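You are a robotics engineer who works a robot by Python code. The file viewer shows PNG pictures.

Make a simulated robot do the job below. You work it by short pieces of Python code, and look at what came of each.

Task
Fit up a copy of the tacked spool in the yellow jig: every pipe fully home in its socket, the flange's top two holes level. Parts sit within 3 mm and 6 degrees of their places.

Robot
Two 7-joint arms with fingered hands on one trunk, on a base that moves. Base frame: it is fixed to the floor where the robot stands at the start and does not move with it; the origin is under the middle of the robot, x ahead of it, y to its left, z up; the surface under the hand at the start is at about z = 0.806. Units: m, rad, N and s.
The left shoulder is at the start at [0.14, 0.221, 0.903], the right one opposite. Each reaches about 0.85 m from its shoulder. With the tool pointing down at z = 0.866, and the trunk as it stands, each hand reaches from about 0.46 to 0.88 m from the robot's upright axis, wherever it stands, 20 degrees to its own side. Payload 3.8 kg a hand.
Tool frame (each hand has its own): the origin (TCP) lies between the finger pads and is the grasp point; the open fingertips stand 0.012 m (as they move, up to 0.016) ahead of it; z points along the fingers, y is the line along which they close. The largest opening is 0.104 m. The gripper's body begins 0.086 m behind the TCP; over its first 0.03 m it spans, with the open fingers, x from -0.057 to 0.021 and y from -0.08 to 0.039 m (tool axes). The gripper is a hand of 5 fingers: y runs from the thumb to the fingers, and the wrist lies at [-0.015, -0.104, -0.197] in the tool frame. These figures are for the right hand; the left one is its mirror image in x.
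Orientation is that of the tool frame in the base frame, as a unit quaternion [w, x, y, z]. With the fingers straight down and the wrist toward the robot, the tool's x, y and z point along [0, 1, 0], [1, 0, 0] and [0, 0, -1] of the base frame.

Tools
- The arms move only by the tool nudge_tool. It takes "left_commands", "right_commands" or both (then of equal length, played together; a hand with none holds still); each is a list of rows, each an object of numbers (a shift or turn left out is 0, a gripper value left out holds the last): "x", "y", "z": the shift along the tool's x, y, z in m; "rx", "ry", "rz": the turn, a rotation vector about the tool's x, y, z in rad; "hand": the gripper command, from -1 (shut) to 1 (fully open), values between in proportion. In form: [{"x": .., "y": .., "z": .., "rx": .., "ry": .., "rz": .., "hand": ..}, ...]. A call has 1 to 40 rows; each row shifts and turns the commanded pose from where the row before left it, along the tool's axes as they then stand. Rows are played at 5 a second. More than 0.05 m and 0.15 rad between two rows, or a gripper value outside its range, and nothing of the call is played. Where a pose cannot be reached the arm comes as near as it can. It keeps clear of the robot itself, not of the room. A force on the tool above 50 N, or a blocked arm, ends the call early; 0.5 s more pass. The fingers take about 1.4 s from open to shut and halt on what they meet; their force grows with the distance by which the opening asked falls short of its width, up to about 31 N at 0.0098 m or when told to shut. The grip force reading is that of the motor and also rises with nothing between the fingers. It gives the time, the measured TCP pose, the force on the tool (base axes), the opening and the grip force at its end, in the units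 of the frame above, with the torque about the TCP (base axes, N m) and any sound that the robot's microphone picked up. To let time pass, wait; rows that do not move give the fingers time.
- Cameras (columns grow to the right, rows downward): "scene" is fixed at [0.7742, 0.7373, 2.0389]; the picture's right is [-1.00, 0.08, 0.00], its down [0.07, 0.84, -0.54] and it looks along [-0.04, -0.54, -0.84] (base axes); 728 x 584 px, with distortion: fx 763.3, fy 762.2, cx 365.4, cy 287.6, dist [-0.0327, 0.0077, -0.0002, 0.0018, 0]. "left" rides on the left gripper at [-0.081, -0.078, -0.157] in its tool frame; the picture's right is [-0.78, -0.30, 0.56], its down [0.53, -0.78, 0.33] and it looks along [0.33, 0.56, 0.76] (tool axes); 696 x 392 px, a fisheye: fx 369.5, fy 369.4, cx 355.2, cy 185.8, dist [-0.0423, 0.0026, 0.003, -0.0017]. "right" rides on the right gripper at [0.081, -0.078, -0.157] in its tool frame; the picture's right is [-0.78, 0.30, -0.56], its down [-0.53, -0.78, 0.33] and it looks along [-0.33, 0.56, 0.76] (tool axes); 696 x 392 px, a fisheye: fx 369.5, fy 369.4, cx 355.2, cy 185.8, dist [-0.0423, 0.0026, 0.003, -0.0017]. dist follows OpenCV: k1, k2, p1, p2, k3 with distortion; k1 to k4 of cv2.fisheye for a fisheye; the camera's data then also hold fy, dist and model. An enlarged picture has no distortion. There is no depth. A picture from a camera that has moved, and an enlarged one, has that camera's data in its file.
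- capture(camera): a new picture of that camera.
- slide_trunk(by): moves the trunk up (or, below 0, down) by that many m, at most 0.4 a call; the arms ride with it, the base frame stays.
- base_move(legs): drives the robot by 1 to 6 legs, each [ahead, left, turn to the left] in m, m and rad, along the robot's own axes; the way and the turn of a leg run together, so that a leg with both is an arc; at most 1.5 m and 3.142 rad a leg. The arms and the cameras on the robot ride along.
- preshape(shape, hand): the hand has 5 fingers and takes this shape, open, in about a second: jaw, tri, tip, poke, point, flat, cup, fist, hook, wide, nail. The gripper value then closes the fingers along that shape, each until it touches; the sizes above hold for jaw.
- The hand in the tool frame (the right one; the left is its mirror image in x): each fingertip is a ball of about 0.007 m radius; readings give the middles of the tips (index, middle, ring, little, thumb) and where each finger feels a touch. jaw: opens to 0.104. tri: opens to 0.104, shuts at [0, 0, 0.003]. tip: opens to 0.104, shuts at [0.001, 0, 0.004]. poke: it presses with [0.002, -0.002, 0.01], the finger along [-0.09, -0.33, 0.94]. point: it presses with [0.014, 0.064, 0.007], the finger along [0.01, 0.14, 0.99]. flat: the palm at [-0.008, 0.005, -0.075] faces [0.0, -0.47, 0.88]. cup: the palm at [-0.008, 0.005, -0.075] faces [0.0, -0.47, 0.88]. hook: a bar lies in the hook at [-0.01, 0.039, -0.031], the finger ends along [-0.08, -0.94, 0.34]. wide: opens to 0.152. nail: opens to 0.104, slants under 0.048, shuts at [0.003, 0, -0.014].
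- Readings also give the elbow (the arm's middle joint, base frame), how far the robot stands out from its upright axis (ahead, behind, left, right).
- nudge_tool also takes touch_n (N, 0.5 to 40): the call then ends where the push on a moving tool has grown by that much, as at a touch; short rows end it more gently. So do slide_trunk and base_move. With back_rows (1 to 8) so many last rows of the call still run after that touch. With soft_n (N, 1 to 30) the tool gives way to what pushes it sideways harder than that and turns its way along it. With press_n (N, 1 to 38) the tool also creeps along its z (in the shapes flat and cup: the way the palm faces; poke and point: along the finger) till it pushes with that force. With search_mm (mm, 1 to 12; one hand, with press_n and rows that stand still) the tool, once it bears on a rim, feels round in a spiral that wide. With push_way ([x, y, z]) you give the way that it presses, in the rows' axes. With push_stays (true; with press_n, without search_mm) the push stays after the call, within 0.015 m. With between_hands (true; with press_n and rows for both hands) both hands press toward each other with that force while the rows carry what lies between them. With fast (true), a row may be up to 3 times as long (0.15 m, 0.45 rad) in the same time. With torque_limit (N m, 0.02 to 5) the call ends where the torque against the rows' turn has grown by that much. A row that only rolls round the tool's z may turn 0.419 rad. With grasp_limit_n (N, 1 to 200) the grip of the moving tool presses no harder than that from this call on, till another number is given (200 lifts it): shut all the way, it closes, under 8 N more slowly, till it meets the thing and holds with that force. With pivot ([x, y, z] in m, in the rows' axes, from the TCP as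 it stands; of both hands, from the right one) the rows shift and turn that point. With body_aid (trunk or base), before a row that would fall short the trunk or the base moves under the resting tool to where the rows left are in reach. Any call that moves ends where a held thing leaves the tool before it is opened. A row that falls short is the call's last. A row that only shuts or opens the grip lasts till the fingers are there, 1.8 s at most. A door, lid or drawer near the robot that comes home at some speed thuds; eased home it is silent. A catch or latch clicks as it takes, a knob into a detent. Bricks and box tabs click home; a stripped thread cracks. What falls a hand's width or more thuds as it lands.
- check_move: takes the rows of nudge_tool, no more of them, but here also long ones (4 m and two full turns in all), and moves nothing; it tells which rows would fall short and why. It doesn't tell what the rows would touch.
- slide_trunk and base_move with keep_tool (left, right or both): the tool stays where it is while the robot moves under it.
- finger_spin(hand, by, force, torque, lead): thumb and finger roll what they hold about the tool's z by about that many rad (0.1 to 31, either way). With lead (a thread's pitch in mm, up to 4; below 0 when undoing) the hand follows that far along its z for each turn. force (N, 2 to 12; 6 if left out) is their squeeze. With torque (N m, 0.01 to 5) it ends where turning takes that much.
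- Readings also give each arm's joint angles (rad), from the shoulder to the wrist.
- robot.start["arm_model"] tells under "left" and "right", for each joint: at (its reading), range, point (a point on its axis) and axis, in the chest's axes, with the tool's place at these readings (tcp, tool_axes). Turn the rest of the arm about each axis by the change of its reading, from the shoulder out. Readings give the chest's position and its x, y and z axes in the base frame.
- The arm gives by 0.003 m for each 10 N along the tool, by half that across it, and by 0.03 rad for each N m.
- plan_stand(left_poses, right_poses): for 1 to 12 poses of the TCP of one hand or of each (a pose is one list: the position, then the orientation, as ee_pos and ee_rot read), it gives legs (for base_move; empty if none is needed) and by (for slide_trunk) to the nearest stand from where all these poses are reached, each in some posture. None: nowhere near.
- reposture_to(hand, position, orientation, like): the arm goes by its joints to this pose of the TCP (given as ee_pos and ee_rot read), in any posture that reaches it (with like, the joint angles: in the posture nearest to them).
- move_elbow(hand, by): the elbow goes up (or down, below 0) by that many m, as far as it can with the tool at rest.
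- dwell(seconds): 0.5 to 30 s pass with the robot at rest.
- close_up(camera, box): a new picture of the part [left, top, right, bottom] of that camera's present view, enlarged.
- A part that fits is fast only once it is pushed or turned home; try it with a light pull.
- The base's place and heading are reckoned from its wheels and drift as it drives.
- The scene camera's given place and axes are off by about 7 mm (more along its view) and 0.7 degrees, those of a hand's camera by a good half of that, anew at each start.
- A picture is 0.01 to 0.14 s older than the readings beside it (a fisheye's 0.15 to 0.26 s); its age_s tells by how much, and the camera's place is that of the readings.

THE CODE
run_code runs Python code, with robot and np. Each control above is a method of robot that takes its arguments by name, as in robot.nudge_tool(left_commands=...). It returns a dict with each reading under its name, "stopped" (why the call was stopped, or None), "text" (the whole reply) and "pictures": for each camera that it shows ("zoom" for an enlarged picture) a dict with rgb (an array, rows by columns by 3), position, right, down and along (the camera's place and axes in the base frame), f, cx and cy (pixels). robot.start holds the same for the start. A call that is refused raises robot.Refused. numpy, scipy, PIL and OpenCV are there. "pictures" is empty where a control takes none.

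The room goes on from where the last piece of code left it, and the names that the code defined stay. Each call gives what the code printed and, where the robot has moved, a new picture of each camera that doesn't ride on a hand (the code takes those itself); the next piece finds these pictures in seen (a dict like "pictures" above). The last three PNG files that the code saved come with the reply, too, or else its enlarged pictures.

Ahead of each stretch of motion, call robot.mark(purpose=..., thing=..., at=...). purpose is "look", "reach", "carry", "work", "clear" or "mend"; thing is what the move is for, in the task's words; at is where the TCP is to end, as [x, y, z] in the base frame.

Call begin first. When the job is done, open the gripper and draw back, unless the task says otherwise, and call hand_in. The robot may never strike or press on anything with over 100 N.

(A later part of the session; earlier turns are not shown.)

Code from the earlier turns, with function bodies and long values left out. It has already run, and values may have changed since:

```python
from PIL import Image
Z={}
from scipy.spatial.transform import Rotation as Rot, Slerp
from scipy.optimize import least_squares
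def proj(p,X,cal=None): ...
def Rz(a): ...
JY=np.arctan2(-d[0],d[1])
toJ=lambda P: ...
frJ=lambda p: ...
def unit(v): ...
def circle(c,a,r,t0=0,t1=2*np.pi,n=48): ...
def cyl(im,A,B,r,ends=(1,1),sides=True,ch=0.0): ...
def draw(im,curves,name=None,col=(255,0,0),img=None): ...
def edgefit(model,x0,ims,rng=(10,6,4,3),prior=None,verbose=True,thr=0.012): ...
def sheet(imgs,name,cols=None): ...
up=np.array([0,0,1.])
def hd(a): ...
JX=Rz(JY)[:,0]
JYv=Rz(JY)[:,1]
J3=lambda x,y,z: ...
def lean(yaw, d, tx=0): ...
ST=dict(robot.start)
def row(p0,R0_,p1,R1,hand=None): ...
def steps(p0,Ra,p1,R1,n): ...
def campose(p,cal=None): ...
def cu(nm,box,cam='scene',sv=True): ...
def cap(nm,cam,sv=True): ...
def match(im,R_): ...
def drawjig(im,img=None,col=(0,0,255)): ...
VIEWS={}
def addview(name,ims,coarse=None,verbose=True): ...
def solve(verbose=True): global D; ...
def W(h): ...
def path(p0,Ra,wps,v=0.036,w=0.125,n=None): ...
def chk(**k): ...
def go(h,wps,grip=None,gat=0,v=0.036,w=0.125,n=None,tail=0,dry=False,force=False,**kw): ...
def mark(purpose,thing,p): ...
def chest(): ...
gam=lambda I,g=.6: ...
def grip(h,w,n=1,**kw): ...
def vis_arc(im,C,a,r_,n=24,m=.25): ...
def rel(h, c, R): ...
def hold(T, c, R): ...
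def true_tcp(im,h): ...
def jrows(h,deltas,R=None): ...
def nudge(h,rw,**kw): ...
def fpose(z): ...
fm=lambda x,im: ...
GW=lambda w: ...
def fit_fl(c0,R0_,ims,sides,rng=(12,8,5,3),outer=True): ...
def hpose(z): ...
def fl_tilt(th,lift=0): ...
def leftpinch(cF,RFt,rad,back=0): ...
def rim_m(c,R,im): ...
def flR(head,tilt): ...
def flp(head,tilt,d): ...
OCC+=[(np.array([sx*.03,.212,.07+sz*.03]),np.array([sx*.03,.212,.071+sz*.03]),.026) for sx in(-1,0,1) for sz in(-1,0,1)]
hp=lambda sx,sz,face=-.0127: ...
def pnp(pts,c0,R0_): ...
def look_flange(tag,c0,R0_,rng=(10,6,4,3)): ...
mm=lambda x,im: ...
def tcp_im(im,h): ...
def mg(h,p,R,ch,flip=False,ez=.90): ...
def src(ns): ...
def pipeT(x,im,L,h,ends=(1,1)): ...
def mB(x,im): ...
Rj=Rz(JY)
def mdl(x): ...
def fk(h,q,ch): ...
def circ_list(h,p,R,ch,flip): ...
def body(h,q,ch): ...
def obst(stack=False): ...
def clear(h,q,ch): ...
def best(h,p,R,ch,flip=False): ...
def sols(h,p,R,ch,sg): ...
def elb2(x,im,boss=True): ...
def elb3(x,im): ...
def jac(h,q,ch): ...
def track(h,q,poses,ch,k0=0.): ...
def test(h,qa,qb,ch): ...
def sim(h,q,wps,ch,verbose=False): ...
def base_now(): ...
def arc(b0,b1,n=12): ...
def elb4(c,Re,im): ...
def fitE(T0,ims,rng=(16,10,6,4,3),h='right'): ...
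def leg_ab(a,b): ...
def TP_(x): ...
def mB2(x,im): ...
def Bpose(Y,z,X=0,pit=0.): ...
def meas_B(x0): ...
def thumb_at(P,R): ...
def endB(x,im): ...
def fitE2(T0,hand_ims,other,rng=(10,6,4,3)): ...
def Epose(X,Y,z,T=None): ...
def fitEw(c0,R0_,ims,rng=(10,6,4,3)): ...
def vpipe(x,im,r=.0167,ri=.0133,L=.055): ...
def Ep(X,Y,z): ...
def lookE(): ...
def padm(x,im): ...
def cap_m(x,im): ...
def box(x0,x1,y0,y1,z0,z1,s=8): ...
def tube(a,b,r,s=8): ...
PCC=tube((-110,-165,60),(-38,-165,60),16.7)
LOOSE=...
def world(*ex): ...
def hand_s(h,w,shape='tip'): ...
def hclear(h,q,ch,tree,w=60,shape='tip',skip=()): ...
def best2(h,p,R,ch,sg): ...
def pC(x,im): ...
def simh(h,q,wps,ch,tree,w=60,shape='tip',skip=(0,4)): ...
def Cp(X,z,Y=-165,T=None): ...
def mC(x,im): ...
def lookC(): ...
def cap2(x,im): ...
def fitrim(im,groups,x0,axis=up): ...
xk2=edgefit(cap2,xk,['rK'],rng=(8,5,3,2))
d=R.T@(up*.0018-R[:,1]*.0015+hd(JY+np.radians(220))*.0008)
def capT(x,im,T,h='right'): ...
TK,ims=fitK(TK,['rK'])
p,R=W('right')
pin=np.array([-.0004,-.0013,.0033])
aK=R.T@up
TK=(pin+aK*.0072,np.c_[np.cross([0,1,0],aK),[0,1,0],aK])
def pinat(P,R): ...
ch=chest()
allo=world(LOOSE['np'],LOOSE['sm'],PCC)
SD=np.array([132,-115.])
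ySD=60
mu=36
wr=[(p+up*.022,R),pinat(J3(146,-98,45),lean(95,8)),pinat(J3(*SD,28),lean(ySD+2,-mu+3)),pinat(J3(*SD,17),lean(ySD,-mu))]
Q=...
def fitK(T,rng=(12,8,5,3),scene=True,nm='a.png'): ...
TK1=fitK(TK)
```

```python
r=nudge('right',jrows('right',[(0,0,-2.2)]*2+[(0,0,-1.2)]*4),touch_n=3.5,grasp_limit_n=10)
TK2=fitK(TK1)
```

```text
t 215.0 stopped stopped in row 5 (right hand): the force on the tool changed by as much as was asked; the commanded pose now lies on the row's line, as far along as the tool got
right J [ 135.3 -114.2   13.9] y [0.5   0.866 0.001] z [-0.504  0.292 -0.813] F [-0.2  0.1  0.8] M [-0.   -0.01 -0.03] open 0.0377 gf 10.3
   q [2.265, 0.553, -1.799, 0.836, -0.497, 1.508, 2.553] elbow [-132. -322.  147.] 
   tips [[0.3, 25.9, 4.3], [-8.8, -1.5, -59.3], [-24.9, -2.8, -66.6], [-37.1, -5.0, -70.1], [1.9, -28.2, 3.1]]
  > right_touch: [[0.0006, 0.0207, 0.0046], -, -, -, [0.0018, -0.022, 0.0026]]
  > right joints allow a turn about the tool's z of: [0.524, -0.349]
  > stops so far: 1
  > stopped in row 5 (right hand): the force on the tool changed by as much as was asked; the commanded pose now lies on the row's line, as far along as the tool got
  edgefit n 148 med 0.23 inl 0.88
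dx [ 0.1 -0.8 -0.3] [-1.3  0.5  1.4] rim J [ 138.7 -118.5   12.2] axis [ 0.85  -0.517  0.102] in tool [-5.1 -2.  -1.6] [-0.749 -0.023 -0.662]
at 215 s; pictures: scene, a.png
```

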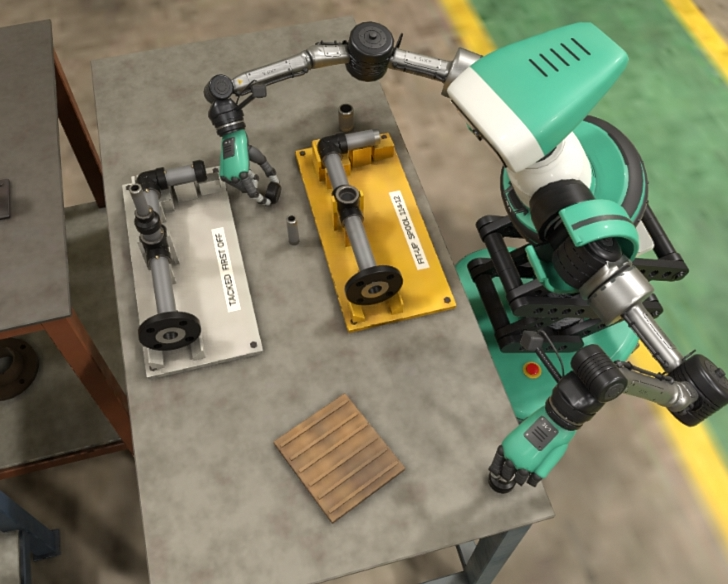

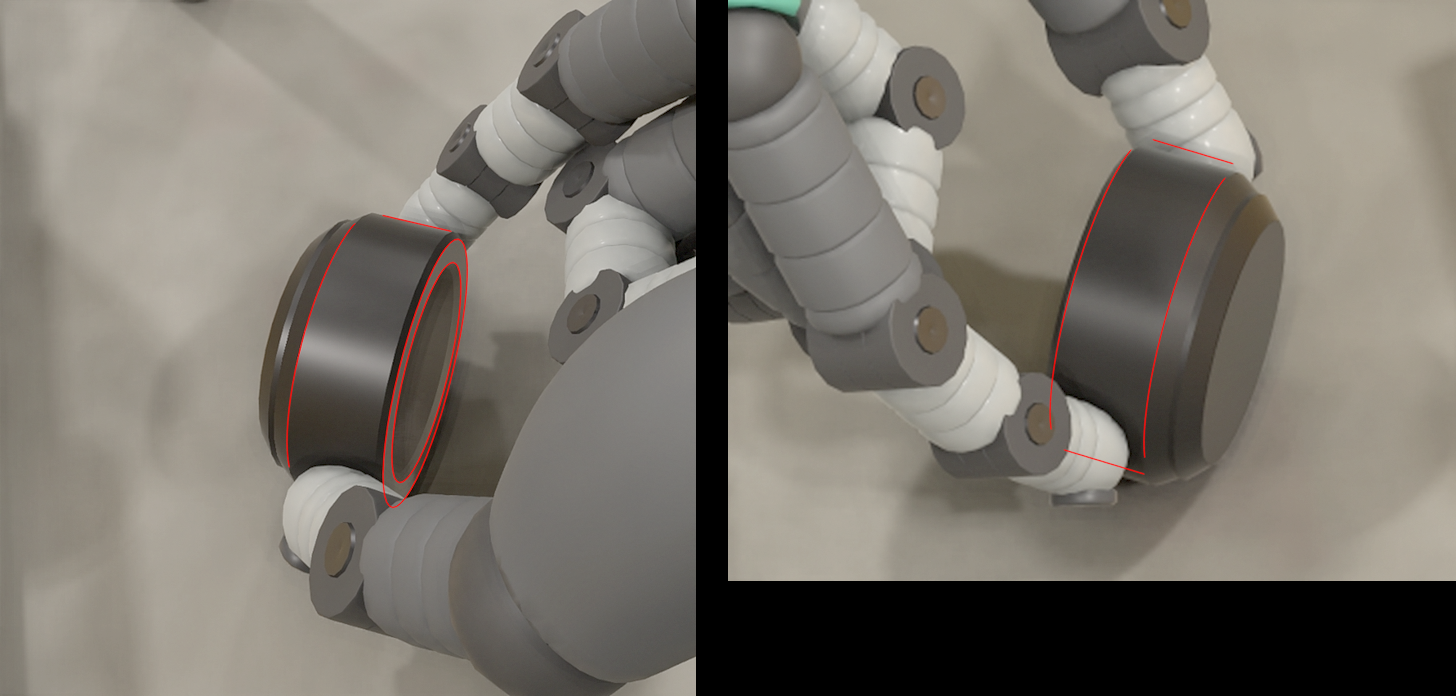

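```python
p,R=W('right');pv=np.array([.0008,-.001,.0035]);P0=p+R@pv;ad=hd(JY+np.radians(ySD-90))
ds=np.array([-36,-36,-33,-27.5,-21,-14.5,-8,-2,2.5,2.5]);dr=np.array([0,.7,1.5,2.2,2.7,3,3.2,3.4,3.5,3.5])/1e3
Rr0=lean(ySD,-36);PS=[(P0+ad*e-(R@Rr0.T@lean(ySD,d_))@pv,R@Rr0.T@lean(ySD,d_)) for d_,e in zip(ds,dr)]
rw=[row(*PS[i],*PS[i+1]) for i in range(len(PS)-1)]
print(chk(right_commands=rw))
way=lean(ySD,-17).T@(-up)
r=nudge('right',rw,press_n=4,push_way=[float(v) for v in way])
p,R=W('right');Tg=(pv+R.T@ad*.0072,np.c_[np.cross([0,1,0],R.T@ad),[0,1,0],R.T@ad])
TK3=fitK(Tg,rng=(20,12,8,5,3))
```

```text
every row is in reach
t 217.0 stopped None
right J [ 133.8 -113.8   13.6] y [0.501 0.866 0.003] z [ 0.048 -0.025 -0.999] F [0.2 0.7 3.1] M [-0.03 -0.01 -0.03] open 0.0372 gf 10.2
   q [2.541, 0.805, -1.929, 1.525, -1.002, 0.988, 2.663] elbow [-190. -383.  192.] 
   tips [[0.5, 25.0, 3.3], [-8.8, -1.5, -59.3], [-24.9, -2.8, -66.6], [-37.1, -5.0, -70.1], [-1.2, -27.7, 3.1]]
  > right_touch: [[0.0001, 0.0209, 0.0042], -, -, -, [-0.0007, -0.0238, 0.0024]]
  > right joints allow a turn about the tool's z of: [0.175, -1.396]
  > stops so far: 1
  edgefit n 76 med 0.35 inl 0.93
dx [-1.4 -0.1 -0.8] [-0.  -3.5 -0.5] rim J [ 140.1 -118.8   10.9] axis [ 0.868 -0.492  0.061] in tool [-7.8 -1.1  3.1] [-1.     0.009 -0.007]
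at 217 s; pictures: scene, a.png
```

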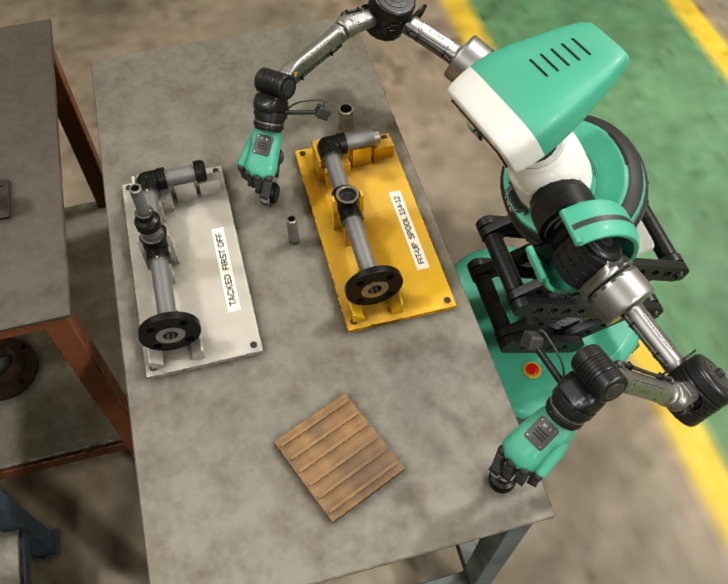

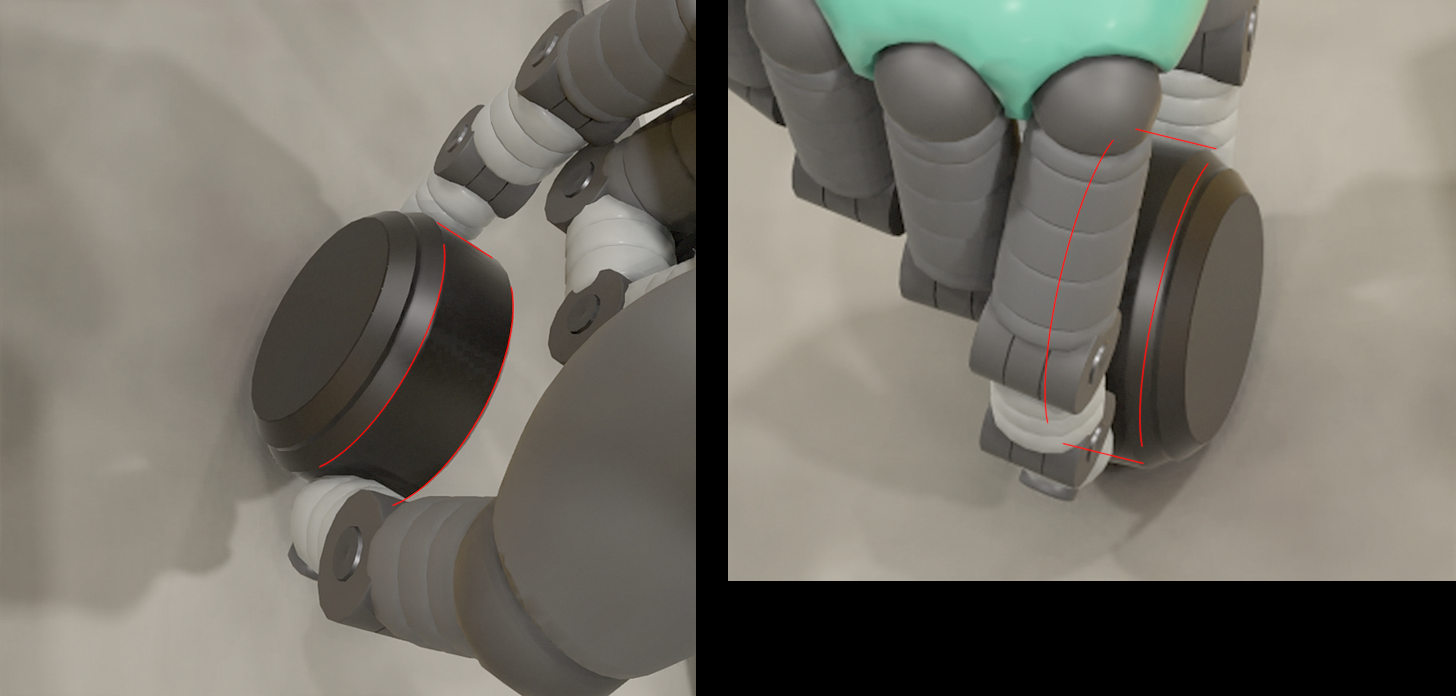

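```python
grip('right',0,grasp_limit_n=200)
p,R=W('right');aT=unit(TK3[1][:,2]*[1,1,0]+[0,0,.015]);yv=unit(np.array([0,1.,0])-aT*aT[1])
TK4=(np.array([-.0076,-.0012,.0033]),np.c_[np.cross(yv,aT),yv,aT])
RK0=Rj@np.c_[[0,0,-1],[0,1,0],[1,0,0]]
def Kp(X,z,Y=-165,T=None): return hold(T or TK4,J3(X,Y,z),RK0)
pp,RR=Kp(-117,74);print(toJ(pp)*1e3,(Rj.T@RR).round(3))
wr=[(p+up*.03,R),(J3(105,-130,95),lean(67,0)),(J3(10,-165,135),lean(80,0)),Kp(-108,118),(pp,RR)]
Q=simh('right',ST['right_joint angles'],wr+[Kp(-114,60),Kp(-97,60)],chest(),world(LOOSE['np'],LOOSE['sm'],PCC),52,skip=())
for pp_,RR_ in path(p,R,wr)[1]: print((toJ(pp_+RR_@TK4[0])*1e3).round(),end='')
```

```text
t 217.7 stopped None
right J [ 133.8 -114.4   13.4] y [0.501 0.865 0.002] z [ 0.047 -0.024 -0.999] F [-0.7 -0.4  2.5] M [0.01 0.05 0.03] open 0.0343 gf 31.0
   q [2.541, 0.805, -1.929, 1.525, -1.002, 0.99, 2.663] elbow [-192. -382.  193.] 
   tips [[0.5, 25.0, 3.3], [-8.5, -3.2, -58.5], [-25.0, -4.2, -65.2], [-37.1, -5.0, -70.1], [-0.7, -27.1, 3.4]]
  > left_mean force: [0.02, 0.04, 0.06]
  > right_mean force: [-0.93, -0.24, 2.78]
  > right_touch: [[0.0, 0.0222, 0.0033], -, -, -, [-0.001, -0.0223, 0.0033]]
  > right joints allow a turn about the tool's z of: [0.175, -1.396]
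  > stops so far: 1
[-124.6373 -163.7296   77.1856] [[-1.     0.009  0.015]
 [ 0.009  1.    -0.   ]
 [-0.015 -0.    -1.   ]]
marg 0.15(J1) clear (3, 4) at 22/23 err 0 q [2.73, 1.38, -1.76, 2.15, -0.77, 1.4, 2.42] el [-324.0, -473.0, 145.0] [15, 42, 74, 62, 45, 44, 42, 47, 45, 35, 10, 3]
[ 140. -119.   10.][ 140. -119.   27.][ 137. -121.   57.][ 117. -131.   86.][  94. -142.  105.][  64. -155.  121.][  31. -165.  131.][  -3. -169.  131.][ -45. -168.  129.][ -84. -166.  125.][-107. -165.  119.][-116. -165.   94.][-117. -165.   74.]
at 218 s; pictures: scene
```

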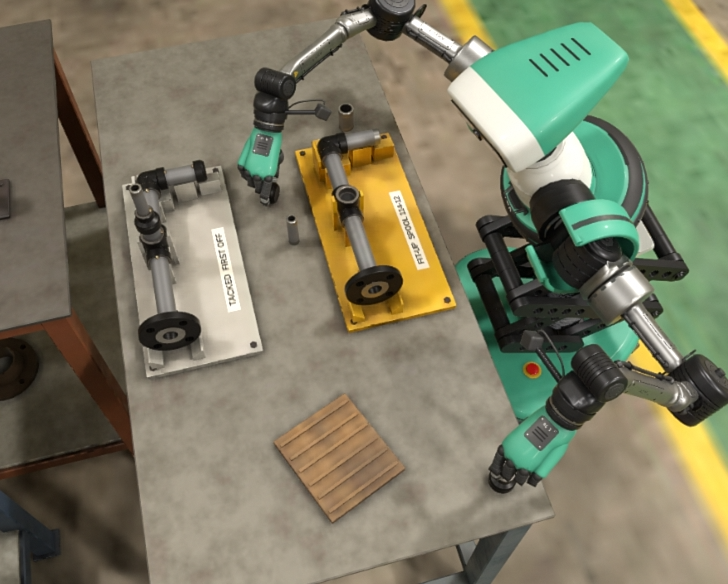

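```python
wr=[(p+up*.03,R),(J3(105,-130,95),lean(67,0)),(J3(10,-165,135),lean(80,0)),Kp(-112,122),Kp(-121,98),Kp(-119,72)]
mark('carry','cap',Kp(-97,60)[0])
go('right',wr,tail=1,v=.032)
cap('r17','right');
```

```text
t 221.1 stopped None
right J [-125.2 -164.1   76.4] y [ 0.01  1.   -0.  ] z [ 0.009 -0.001 -1.   ] F [-0.3  0.4 -1.6] M [-0.01 -0.05  0.  ] open 0.0324 gf 31.2
   q [2.543, 1.414, -1.496, 2.194, -0.756, 1.457, 2.496] elbow [-328. -477.  133.] 
   tips [[0.1, 25.5, 3.1], [-8.6, -1.3, -58.9], [-24.9, -4.8, -65.5], [-37.1, -5.0, -70.1], [-1.2, -25.9, 2.7]]
  > right_touch: [[-0.0001, 0.0232, 0.0035], -, -, -, [-0.0012, -0.0222, 0.0032]]
  > right joints allow a turn about the tool's z of: [0.349, -1.745]
  > stops so far: 1
   err [ 1.4 -0.4  1.2] rot [-0.02  0.35 -0.04]
at 221 s; pictures: scene, r17.png
```

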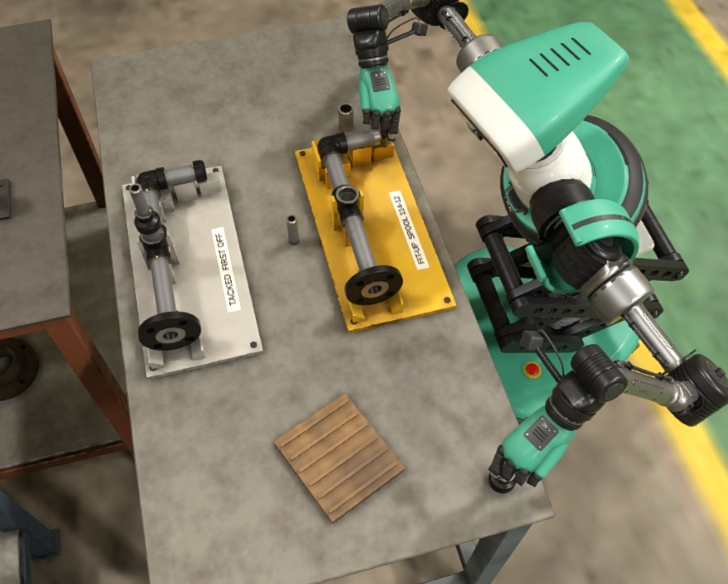

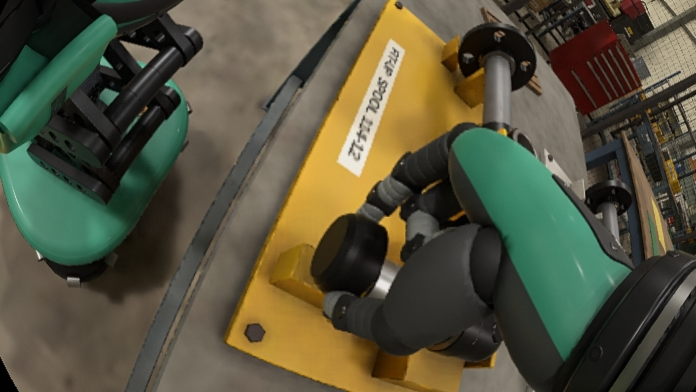

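```python
cu('r17a',[215,200,420,392],'right',sv=False);cu('r17b',[280,0,480,200],'right',sv=False);cu('rK',[270,185,420,335],'right',sv=False)
p,R=W('right');cj=toJ(p+R@TK4[0])
OCC.append((np.array([-.04,-.165,.06]),np.array([-.105,-.165,.06]),.019))
n0=len(OCC);OCC.extend([(cj-[.005,0,0],cj-[.015,0,0],.027),(cj+[-.008,-.027,0],cj+[-.008,-.04,.03],.013),(cj+[-.008,-.04,.05],cj+[-.008,-.04,.09],.025),(cj+[-.008,.027,0],cj+[-.008,.045,.06],.013)])
addview('R17',['r17a','r17b'],'r17');I=drawjig('r17a');del OCC[n0:];solve(False);Z['rK']['true']=Z['r17a']['true']
print(toJ(true_tcp('r17a','right')[0])*1e3,toJ(W('right')[0])*1e3)
u=proj('s0',frJ(cj)-up*.005);cu('sK3',[u[0]-28,u[1]-20,u[0]+22,u[1]+22],sv=False)
def mK(x,im):
    c=frJ(x[:3]);a=Rj@unit([1,x[3],x[4]]);o=cyl(im,c-a*.015,c,.0229,ends=(0,0))
    if im=='rK':
        k=int((o[0]-c).mean(0)@JYv<0);return [o[k],vis_arc(im,c-a*.015,a,.0229,m=.45),vis_arc(im,c-a*.001,a,.0229,m=.45),circle(c-a*x[5],a,x[6])]
    return [vis_arc(im,c-a*.001,a,.0229,m=.3)]
x0=np.r_[cj,1e-4,1e-4,.0217,.0172]
xk=edgefit(mK,x0,['rK'],rng=(14,8,5,3),prior=lambda x:[(x[5]-.0217)/.0003]);print(xk*1e3,cj*1e3)
sheet([gam(draw('rK',mK(xk,'rK'))),gam(draw('sK3',mK(xk,'sK3')+[circle(J3(-110,-165,60),JX,.0167)]))],'a.png');Image.fromarray(I).save('b.png')
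```

```text
['r17a', 'r17b'] n 284 med 0.51 shift mm [ 1.2 -2.  -4.5] rot deg [ 0.55 -0.01  0.29]
[-123.0831 -163.2115   68.2167] [-125.1334 -164.0542   76.3382]
  edgefit n 67 med 0.59 inl 0.66
[-116.0723 -164.5368   70.0683   20.6977   -4.7329   21.7144   19.4531] [-117.6016 -165.4125   73.1533]
at 221 s; pictures: a.png, b.png
```

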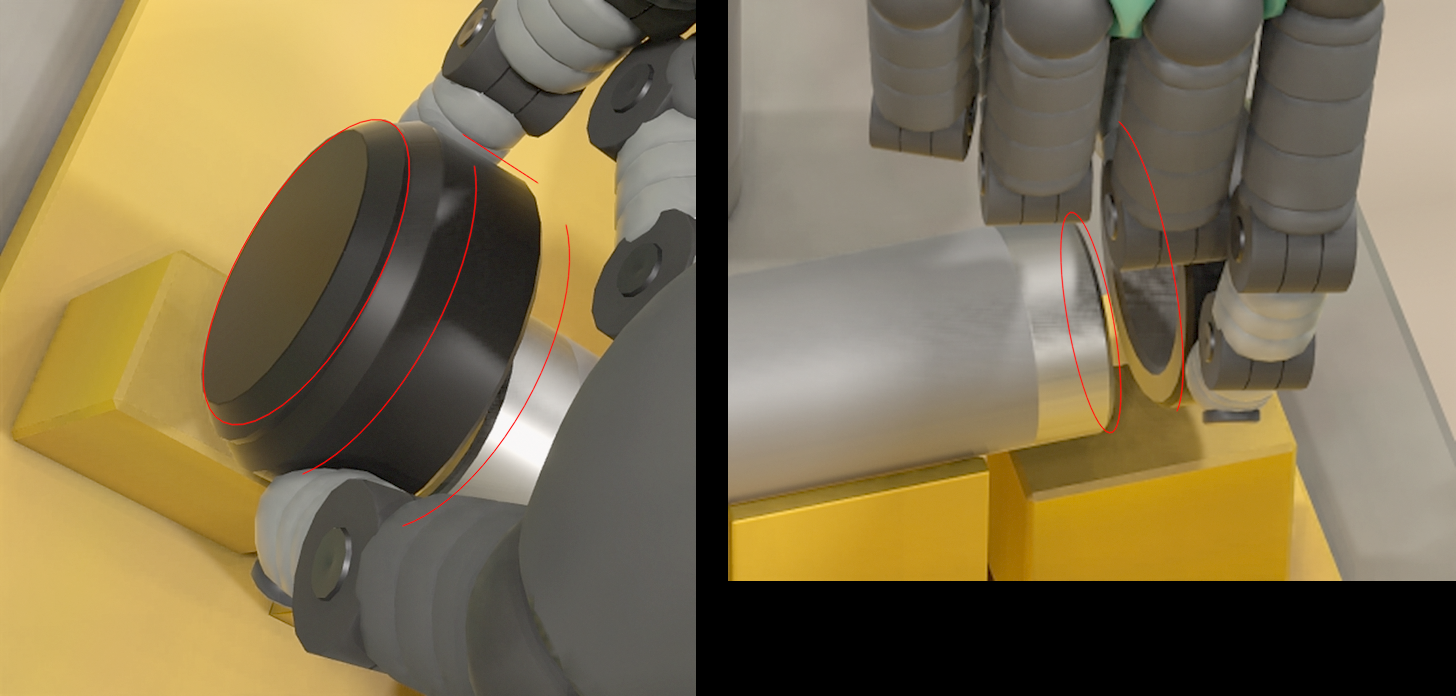

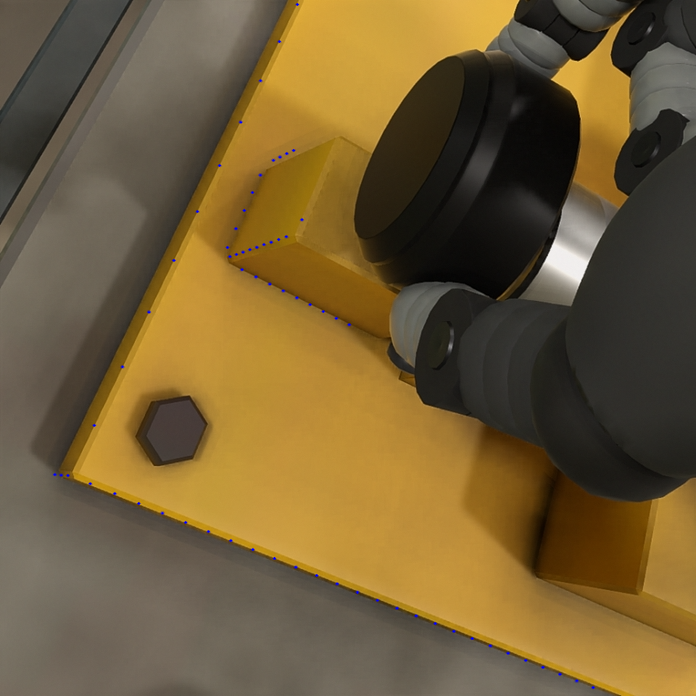

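```python
VIEWS.pop('R17');solve()
Z['rK'].pop('true',None);Z['r17a'].pop('true',None)
p,R=W('right');cj=toJ(p+R@TK4[0])
x0=np.r_[cj,1e-4,1e-4,.0217,.0168]
tp=np.array(ST['right_fingertips']);mid=toJ(p+R@(tp[0]+tp[4])/2)
prK=lambda x:[(x[5]-.0217)/.0003,(x[1]-mid[1]-.007*x[3])/.0005,(x[2]-mid[2]-.007*x[4])/.0007]
xk=edgefit(mK,x0,['rK'],rng=(10,8,5,3),prior=prK);print(xk*1e3,cj*1e3)
sheet([gam(draw('rK',mK(xk,'rK')+[vis_arc('rK',J3(-110,-165,60),JX,.0167),vis_arc('rK',J3(-98,-165,60),JX,.0167)]+cyl('rK',J3(-110,-165,60),J3(-70,-165,60),.0167,ends=(0,0)))),gam(draw('sK3',mK(xk,'sK3')+[circle(frJ(xk[:3]),JX,.018)]))],'a.png');Image.fromarray(drawjig('r17a')).save('b.png')
```

```text
chi2 168.7 138 back -0.07
left [-0.7  0.8  0.8  3.7 -3.6  1.9] +- [0.5 0.5 0.6 1.3 1.2 1.1]
right [-2.4 -2.1 -0.1  1.5  8.5  1.7] +- [0.6 0.5 0.6 1.3 1.2 1.2]
stand 3 [ 4.3 -6.1 -0.8 -1.2] +- [0.4 0.4 0.6 1.3]
last view noise [-0.2  0.4 -0.3  1.2  0.5  1.6]
  edgefit n 118 med 0.19 inl 0.92
[-118.0885 -164.2448   75.0524   -3.8453   90.9322   22.1497   17.9492] [-117.6016 -165.4125   73.1533]
at 221 s; pictures: a.png, b.png
```

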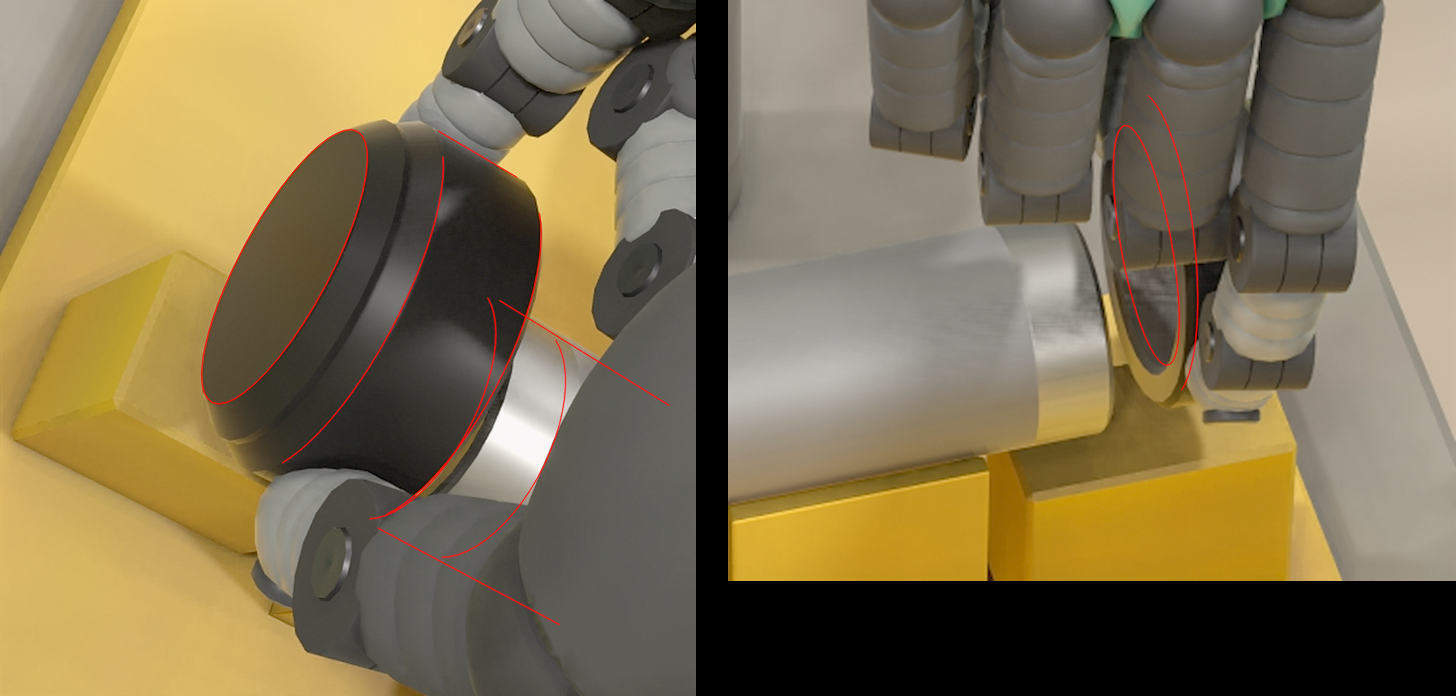

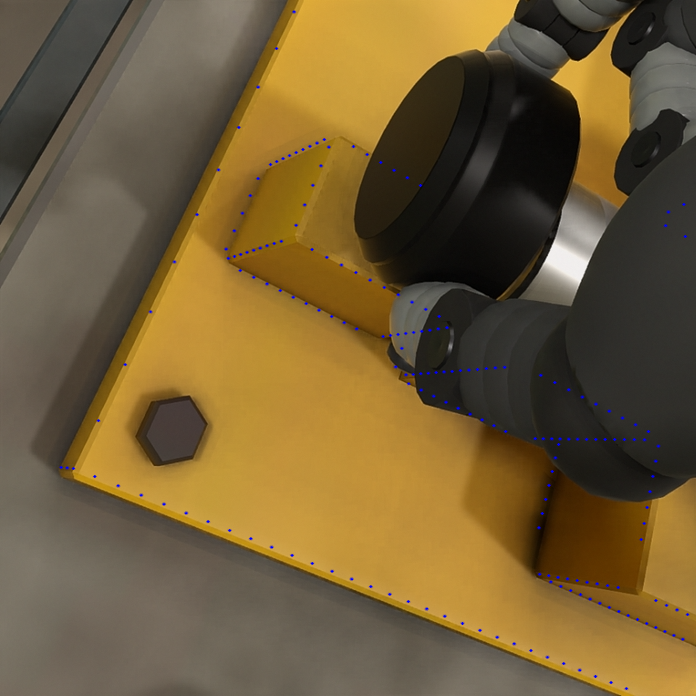

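```python
def register2(ims,extra=None,st=.0015,sr=.003,rng=(8,5,3)):
    for im in ims: Z[im].pop('true',None)
    o0,Rc0=campose(Z[ims[0]]);x=np.zeros(6)
    def setp(x):
        for im in ims: Z[im]['true']=(o0+x[:3],Rot.from_rotvec(x[3:]).as_matrix()@Rc0)
    for R_ in rng:
        setp(x);data=[(im,*match(im,R_)) for im in ims];data=[d for d in data if len(d[1])>3];n=sum(len(d[1]) for d in data);w=np.sqrt(max(1,n/25))
        def res(x):
            setp(x);e=np.concatenate([((proj(im,P)-q)*n_).sum(1) for im,P,q,n_ in data]);f=max(1,R_/4);e=np.sign(e)*f*np.sqrt(np.log1p((e/f)**2))
            return np.r_[e/w/1.2,x[:3]/st,x[3:]/sr]
        s=least_squares(res,x,x_scale=1e-3);x=s.x
    setp(x);print('reg n',n,'shift J mm',(x[:3]@Rj*1e3).round(1),'rot',np.degrees(x[3:]@Rj).round(2))
n0=len(OCC);OCC.extend([(cj-[.005,0,0],cj-[.015,0,0],.025),(cj+[-.008,-.027,0],cj+[-.008,-.04,.03],.012),(cj+[-.008,-.04,.05],cj+[-.008,-.04,.09],.025),(cj+[-.008,.027,0],cj+[-.008,.045,.06],.013)])
register2(['r17a','r17b']);I=drawjig('r17a');del OCC[n0:]
Z['rK']['true']=Z['r17a']['true'];print(toJ(true_tcp('r17a','right')[0])*1e3,toJ(W('right')[0])*1e3)
xk=edgefit(mK,xk+[0,.001,0,0,0,0,0],['rK'],rng=(10,8,5,3),prior=lambda x:[(x[5]-.022)/.0003]);print(xk*1e3)
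sheet([gam(draw('rK',mK(xk,'rK')+[vis_arc('rK',J3(-110,-165,60),JX,.0167),vis_arc('rK',J3(-98,-165,60),JX,.0167)]+cyl('rK',J3(-110,-165,60),J3(-70,-165,60),.0167,ends=(0,0)))),gam(draw('sK3',mK(xk,'sK3')+[circle(frJ(xk[:3]),Rj@unit([1,xk[3],xk[4]]),.018)]))],'a.png')
```

```text
reg n 285 shift J mm [ 0.2  0.8 -1.4] rot [-0.04  0.06  0.07]
[-125.2582 -163.3757   74.8812] [-125.2182 -164.1349   76.3853]
  edgefit n 116 med 0.22 inl 0.93
[-118.1118 -163.4673   73.5233   -2.7885   90.2055   22.1546   17.9636]
at 221 s; pictures: a.png
```

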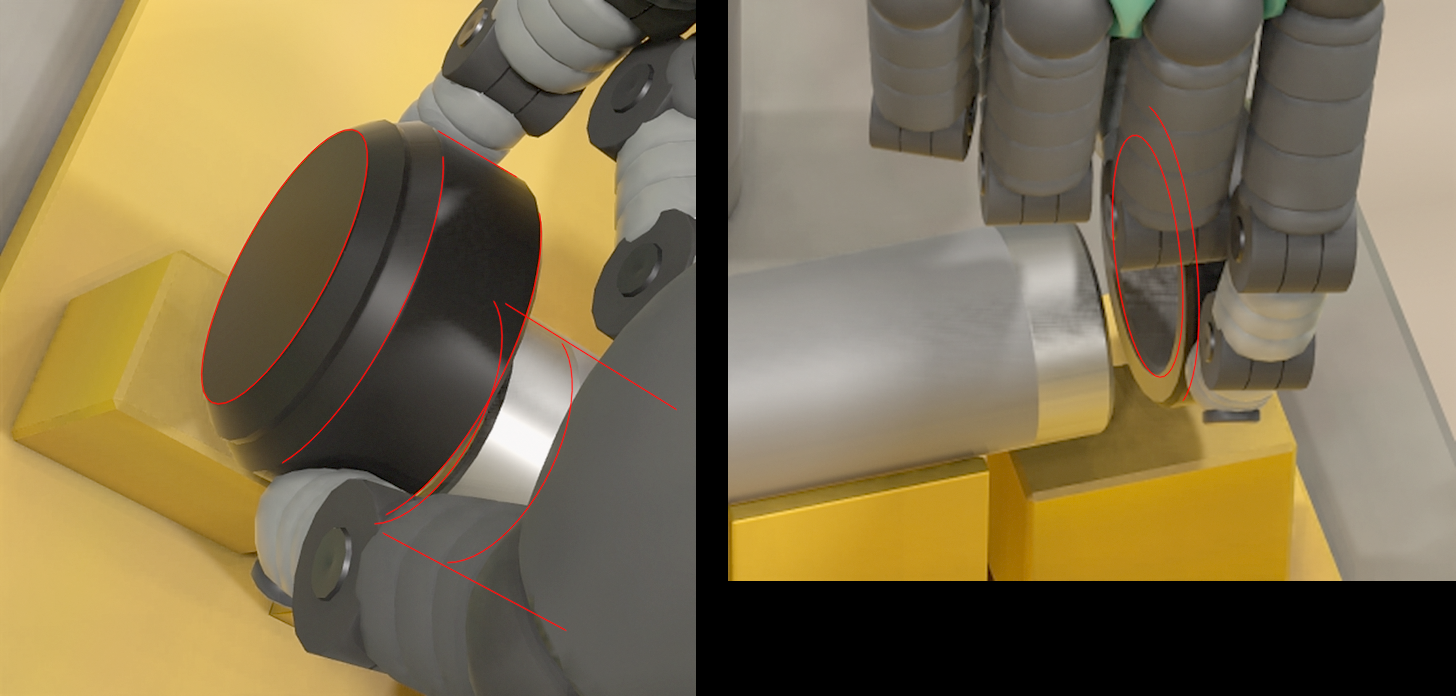

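```python
a=Rj@unit([1,xk[3],xk[4]]);yv=unit(JYv-a*(a@JYv));TK5=rel('right',frJ(xk[:3]),np.c_[np.cross(yv,a),yv,a]);print(TK5[0]*1e3)
p,R=W('right');a=Kp(-115.5,63.5,-165.5,TK5);b=Kp(-114.5,59.3,-165.5,TK5)
rw=steps(p,R,*a,3)+steps(*a,*b,3)+[{'x':0.}]*2
r=nudge('right',rw,touch_n=5)
def lookK():
    p,R=W('right');cj=toJ(p+R@TK5[0]);a=Rj.T@R@TK5[1][:,2]
    cu('r17a',[215,200,420,392],'right',sv=False);cu('r17b',[280,0,480,200],'right',sv=False);cu('rK',[270,185,420,335],'right',sv=False)
    n0=len(OCC);OCC.extend([(cj-[.005,0,0],cj-[.015,0,0],.025),(cj+[-.008,-.027,0],cj+[-.008,-.04,.03],.012),(cj+[-.008,-.04,.05],cj+[-.008,-.04,.09],.025),(cj+[-.008,.027,0],cj+[-.008,.045,.06],.013)])
    register2(['r17a','r17b']);del OCC[n0:];Z['rK']['true']=Z['r17a']['true']
    u=proj('s0',J3(-112,-165,62));cu('sK3',[u[0]-28,u[1]-20,u[0]+22,u[1]+22],sv=False)
    x=edgefit(mK,np.r_[cj,a[1],a[2],.0221,.018],['rK'],rng=(12,8,5,3),prior=lambda x:[(x[5]-.0221)/.0002,(x[6]-.018)/.0001]);print('pred',(cj*1e3).round(1),'fit',(x*1e3).round(1))
    sheet([gam(draw('rK',mK(x,'rK')+cyl('rK',J3(-110,-165,60),J3(-70,-165,60),.0167,ends=(0,0)))),gam(draw('sK3',[circle(frJ(x[:3]),Rj@unit([1,x[3],x[4]]),.0219)]))],'a.png');return x
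lookK();
```

```text
[-7.0737  0.7399  2.9244]
t 222.9 stopped None
right J [-120.9 -167.1   61.9] y [ 0.002  1.    -0.002] z [-0.079 -0.002 -0.997] F [-0.7  0.  -0.4] M [-0.02  0.01 -0.01] open 0.0324 gf 31.0
   q [2.498, 1.384, -1.524, 2.149, -0.74, 1.48, 2.484] elbow [-321. -471.  135.] 
   tips [[0.1, 25.5, 3.1], [-8.6, -1.3, -58.9], [-24.9, -4.8, -65.5], [-37.1, -5.0, -70.1], [-1.2, -25.9, 2.7]]
  > left_mean force: [-0.13, 0.0, 0.17]
  > right_mean force: [-0.22, 0.15, -0.54]
  > right_touch: [[0.0001, 0.0226, 0.0036], -, -, -, [-0.0016, -0.0217, 0.003]]
  > right joints allow a turn about the tool's z of: [0.349, -1.745]
  > stops so far: 1
reg n 257 shift J mm [0.8 0.2 0.1] rot [ 0.06 -0.01  0.23]
  edgefit n 117 med 0.21 inl 0.97
pred [-114.1 -166.4   58.5] fit [-113.3 -166.4   60.1    9.1    5.6   22.2   18. ]
at 223 s; pictures: scene, a.png
```

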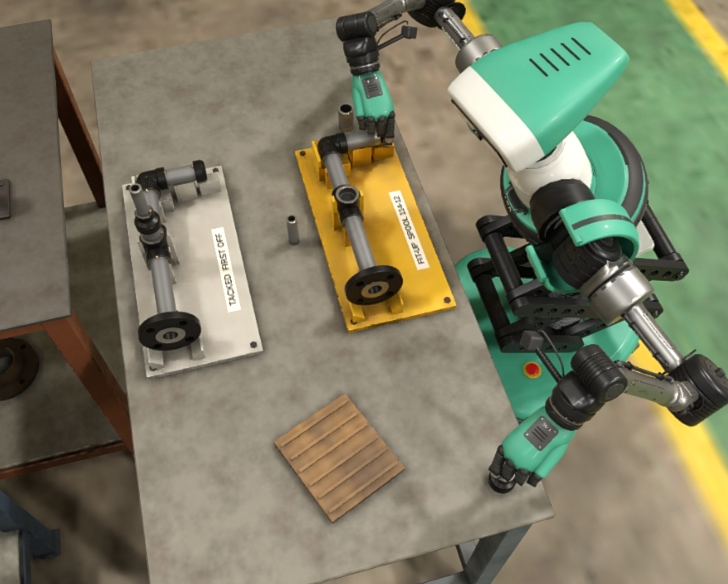

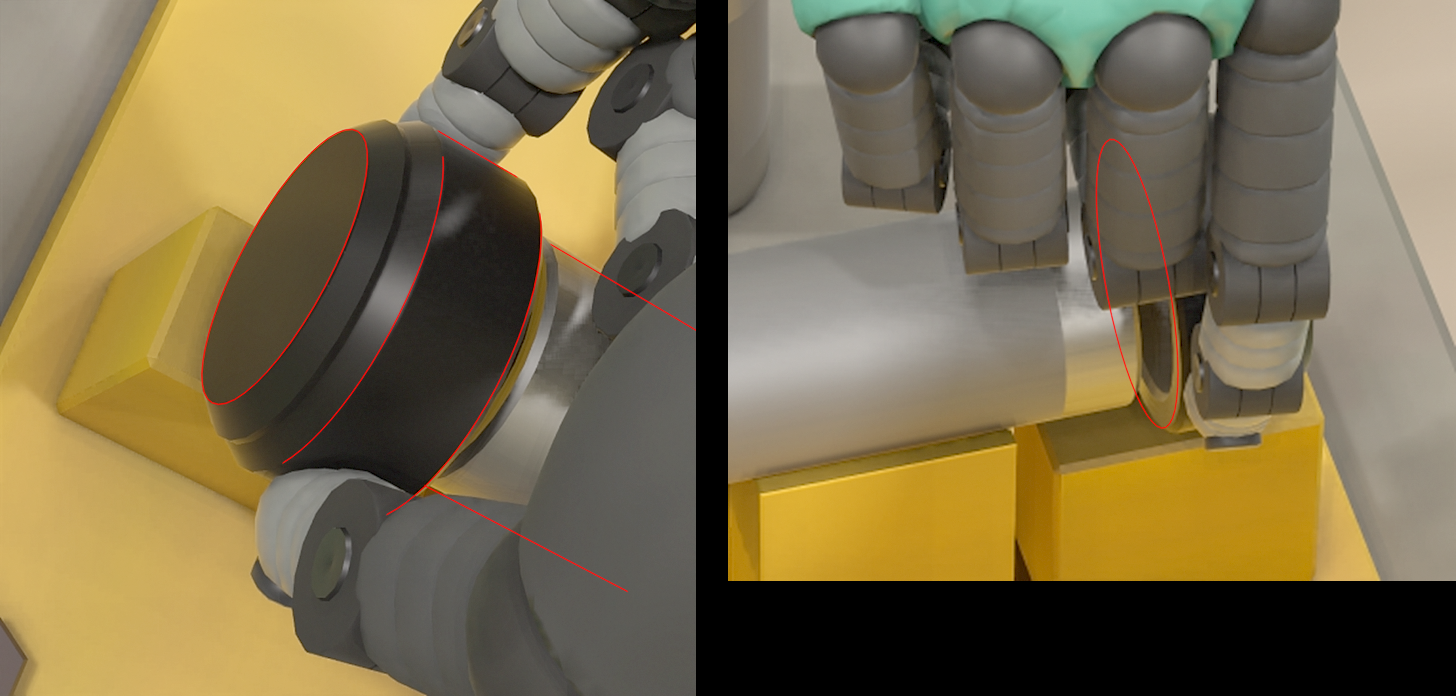

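```python
mark('work','cap',Kp(-97,60,-165,TK5)[0])
r=nudge('right',jrows('right',[(1.2,1.1,0),(1.5,0,0),(1.5,0,0),(2,0,0)]+[(2.5,0,0)]*5),touch_n=10)
lookK();
```

```text
t 225.0 stopped None
right J [-103.1 -165.2   62.3] y [ 0.001  1.    -0.001] z [-0.079 -0.001 -0.997] F [-1.1 -0.3  1.6] M [-0.02  0.02  0.  ] open 0.0326 gf 30.6
   q [2.477, 1.335, -1.527, 2.087, -0.756, 1.478, 2.464] elbow [-305. -469.  133.] 
   tips [[0.1, 25.5, 3.1], [-8.6, -1.3, -58.9], [-24.9, -4.8, -65.5], [-37.1, -5.0, -70.1], [-0.2, -25.8, 2.5]]
  > right_touch: [[0.0, 0.0231, 0.0041], -, -, -, [-0.0009, -0.021, 0.0032]]
  > right joints allow a turn about the tool's z of: [0.524, -1.745]
  > stops so far: 1
reg n 303 shift J mm [-0.7  0.9 -1.4] rot [0.04 0.05 0.11]
  edgefit n 116 med 0.22 inl 0.94
pred [ -96.3 -164.5   58.8] fit [ -97.2 -163.7   59.1   -0.8    7.2   22.2   18. ]
at 225 s; pictures: scene, a.png
```

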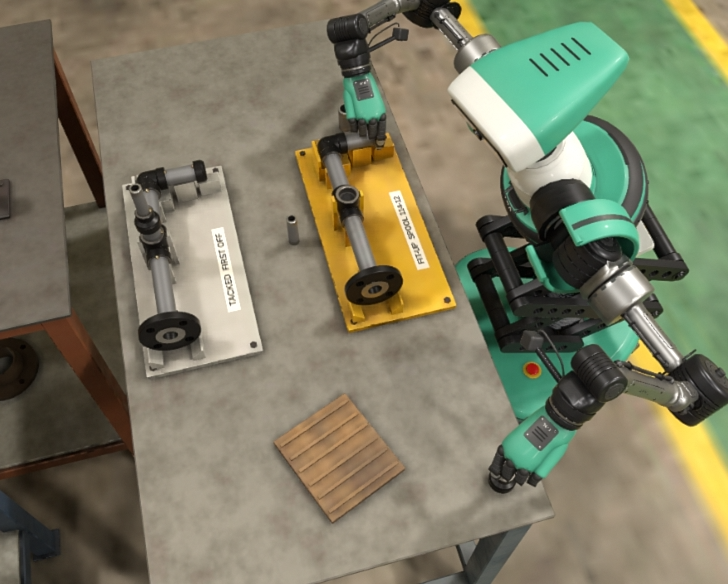

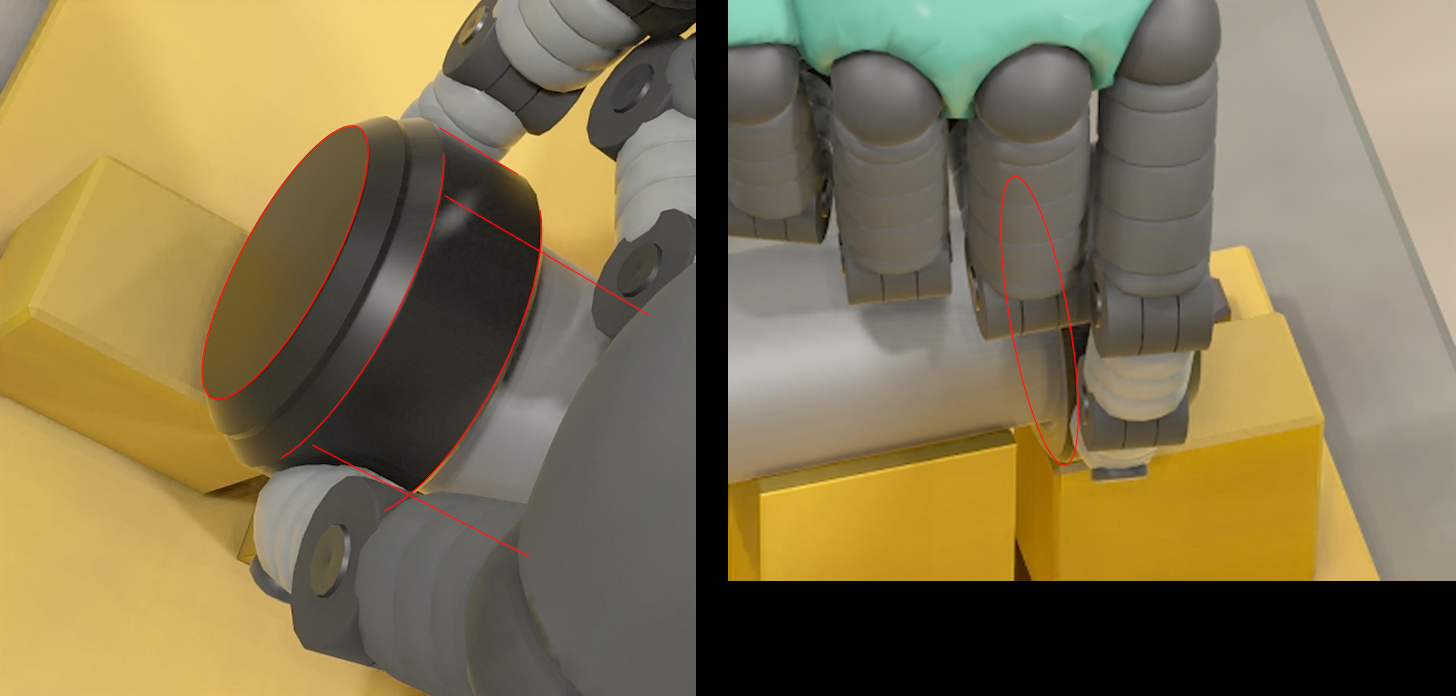

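```python
r=nudge('right',jrows('right',[(1,0,0)]*4)+[{'x':0.}],touch_n=8)
lookK();
```

```text
t 226.4 stopped None
right J [-101.  -165.6   62.8] y [-0.     1.    -0.002] z [-0.08  -0.002 -0.997] F [-6.   1.   0.2] M [0.02 0.03 0.05] open 0.0326 gf 30.9
   q [2.473, 1.328, -1.527, 2.077, -0.756, 1.48, 2.457] elbow [-304. -468.  138.] 
   tips [[0.1, 25.5, 3.1], [-8.6, -1.3, -58.9], [-24.9, -4.8, -65.5], [-37.1, -5.0, -70.1], [1.1, -25.0, 2.7]]
  > right_touch: [[0.0004, 0.0233, 0.0044], -, -, -, [-0.0002, -0.0211, 0.0032]]
  > right joints allow a turn about the tool's z of: [0.524, -1.745]
  > stops so far: 1
reg n 320 shift J mm [ 0.2  0.1 -0.7] rot [ 0.01 -0.01  0.15]
  edgefit n 115 med 0.24 inl 0.98
pred [ -94.2 -164.8   59.3] fit [ -95.1 -164.9   60.2   -1.2    6.5   22.2   18. ]
at 226 s; pictures: scene, a.png
```

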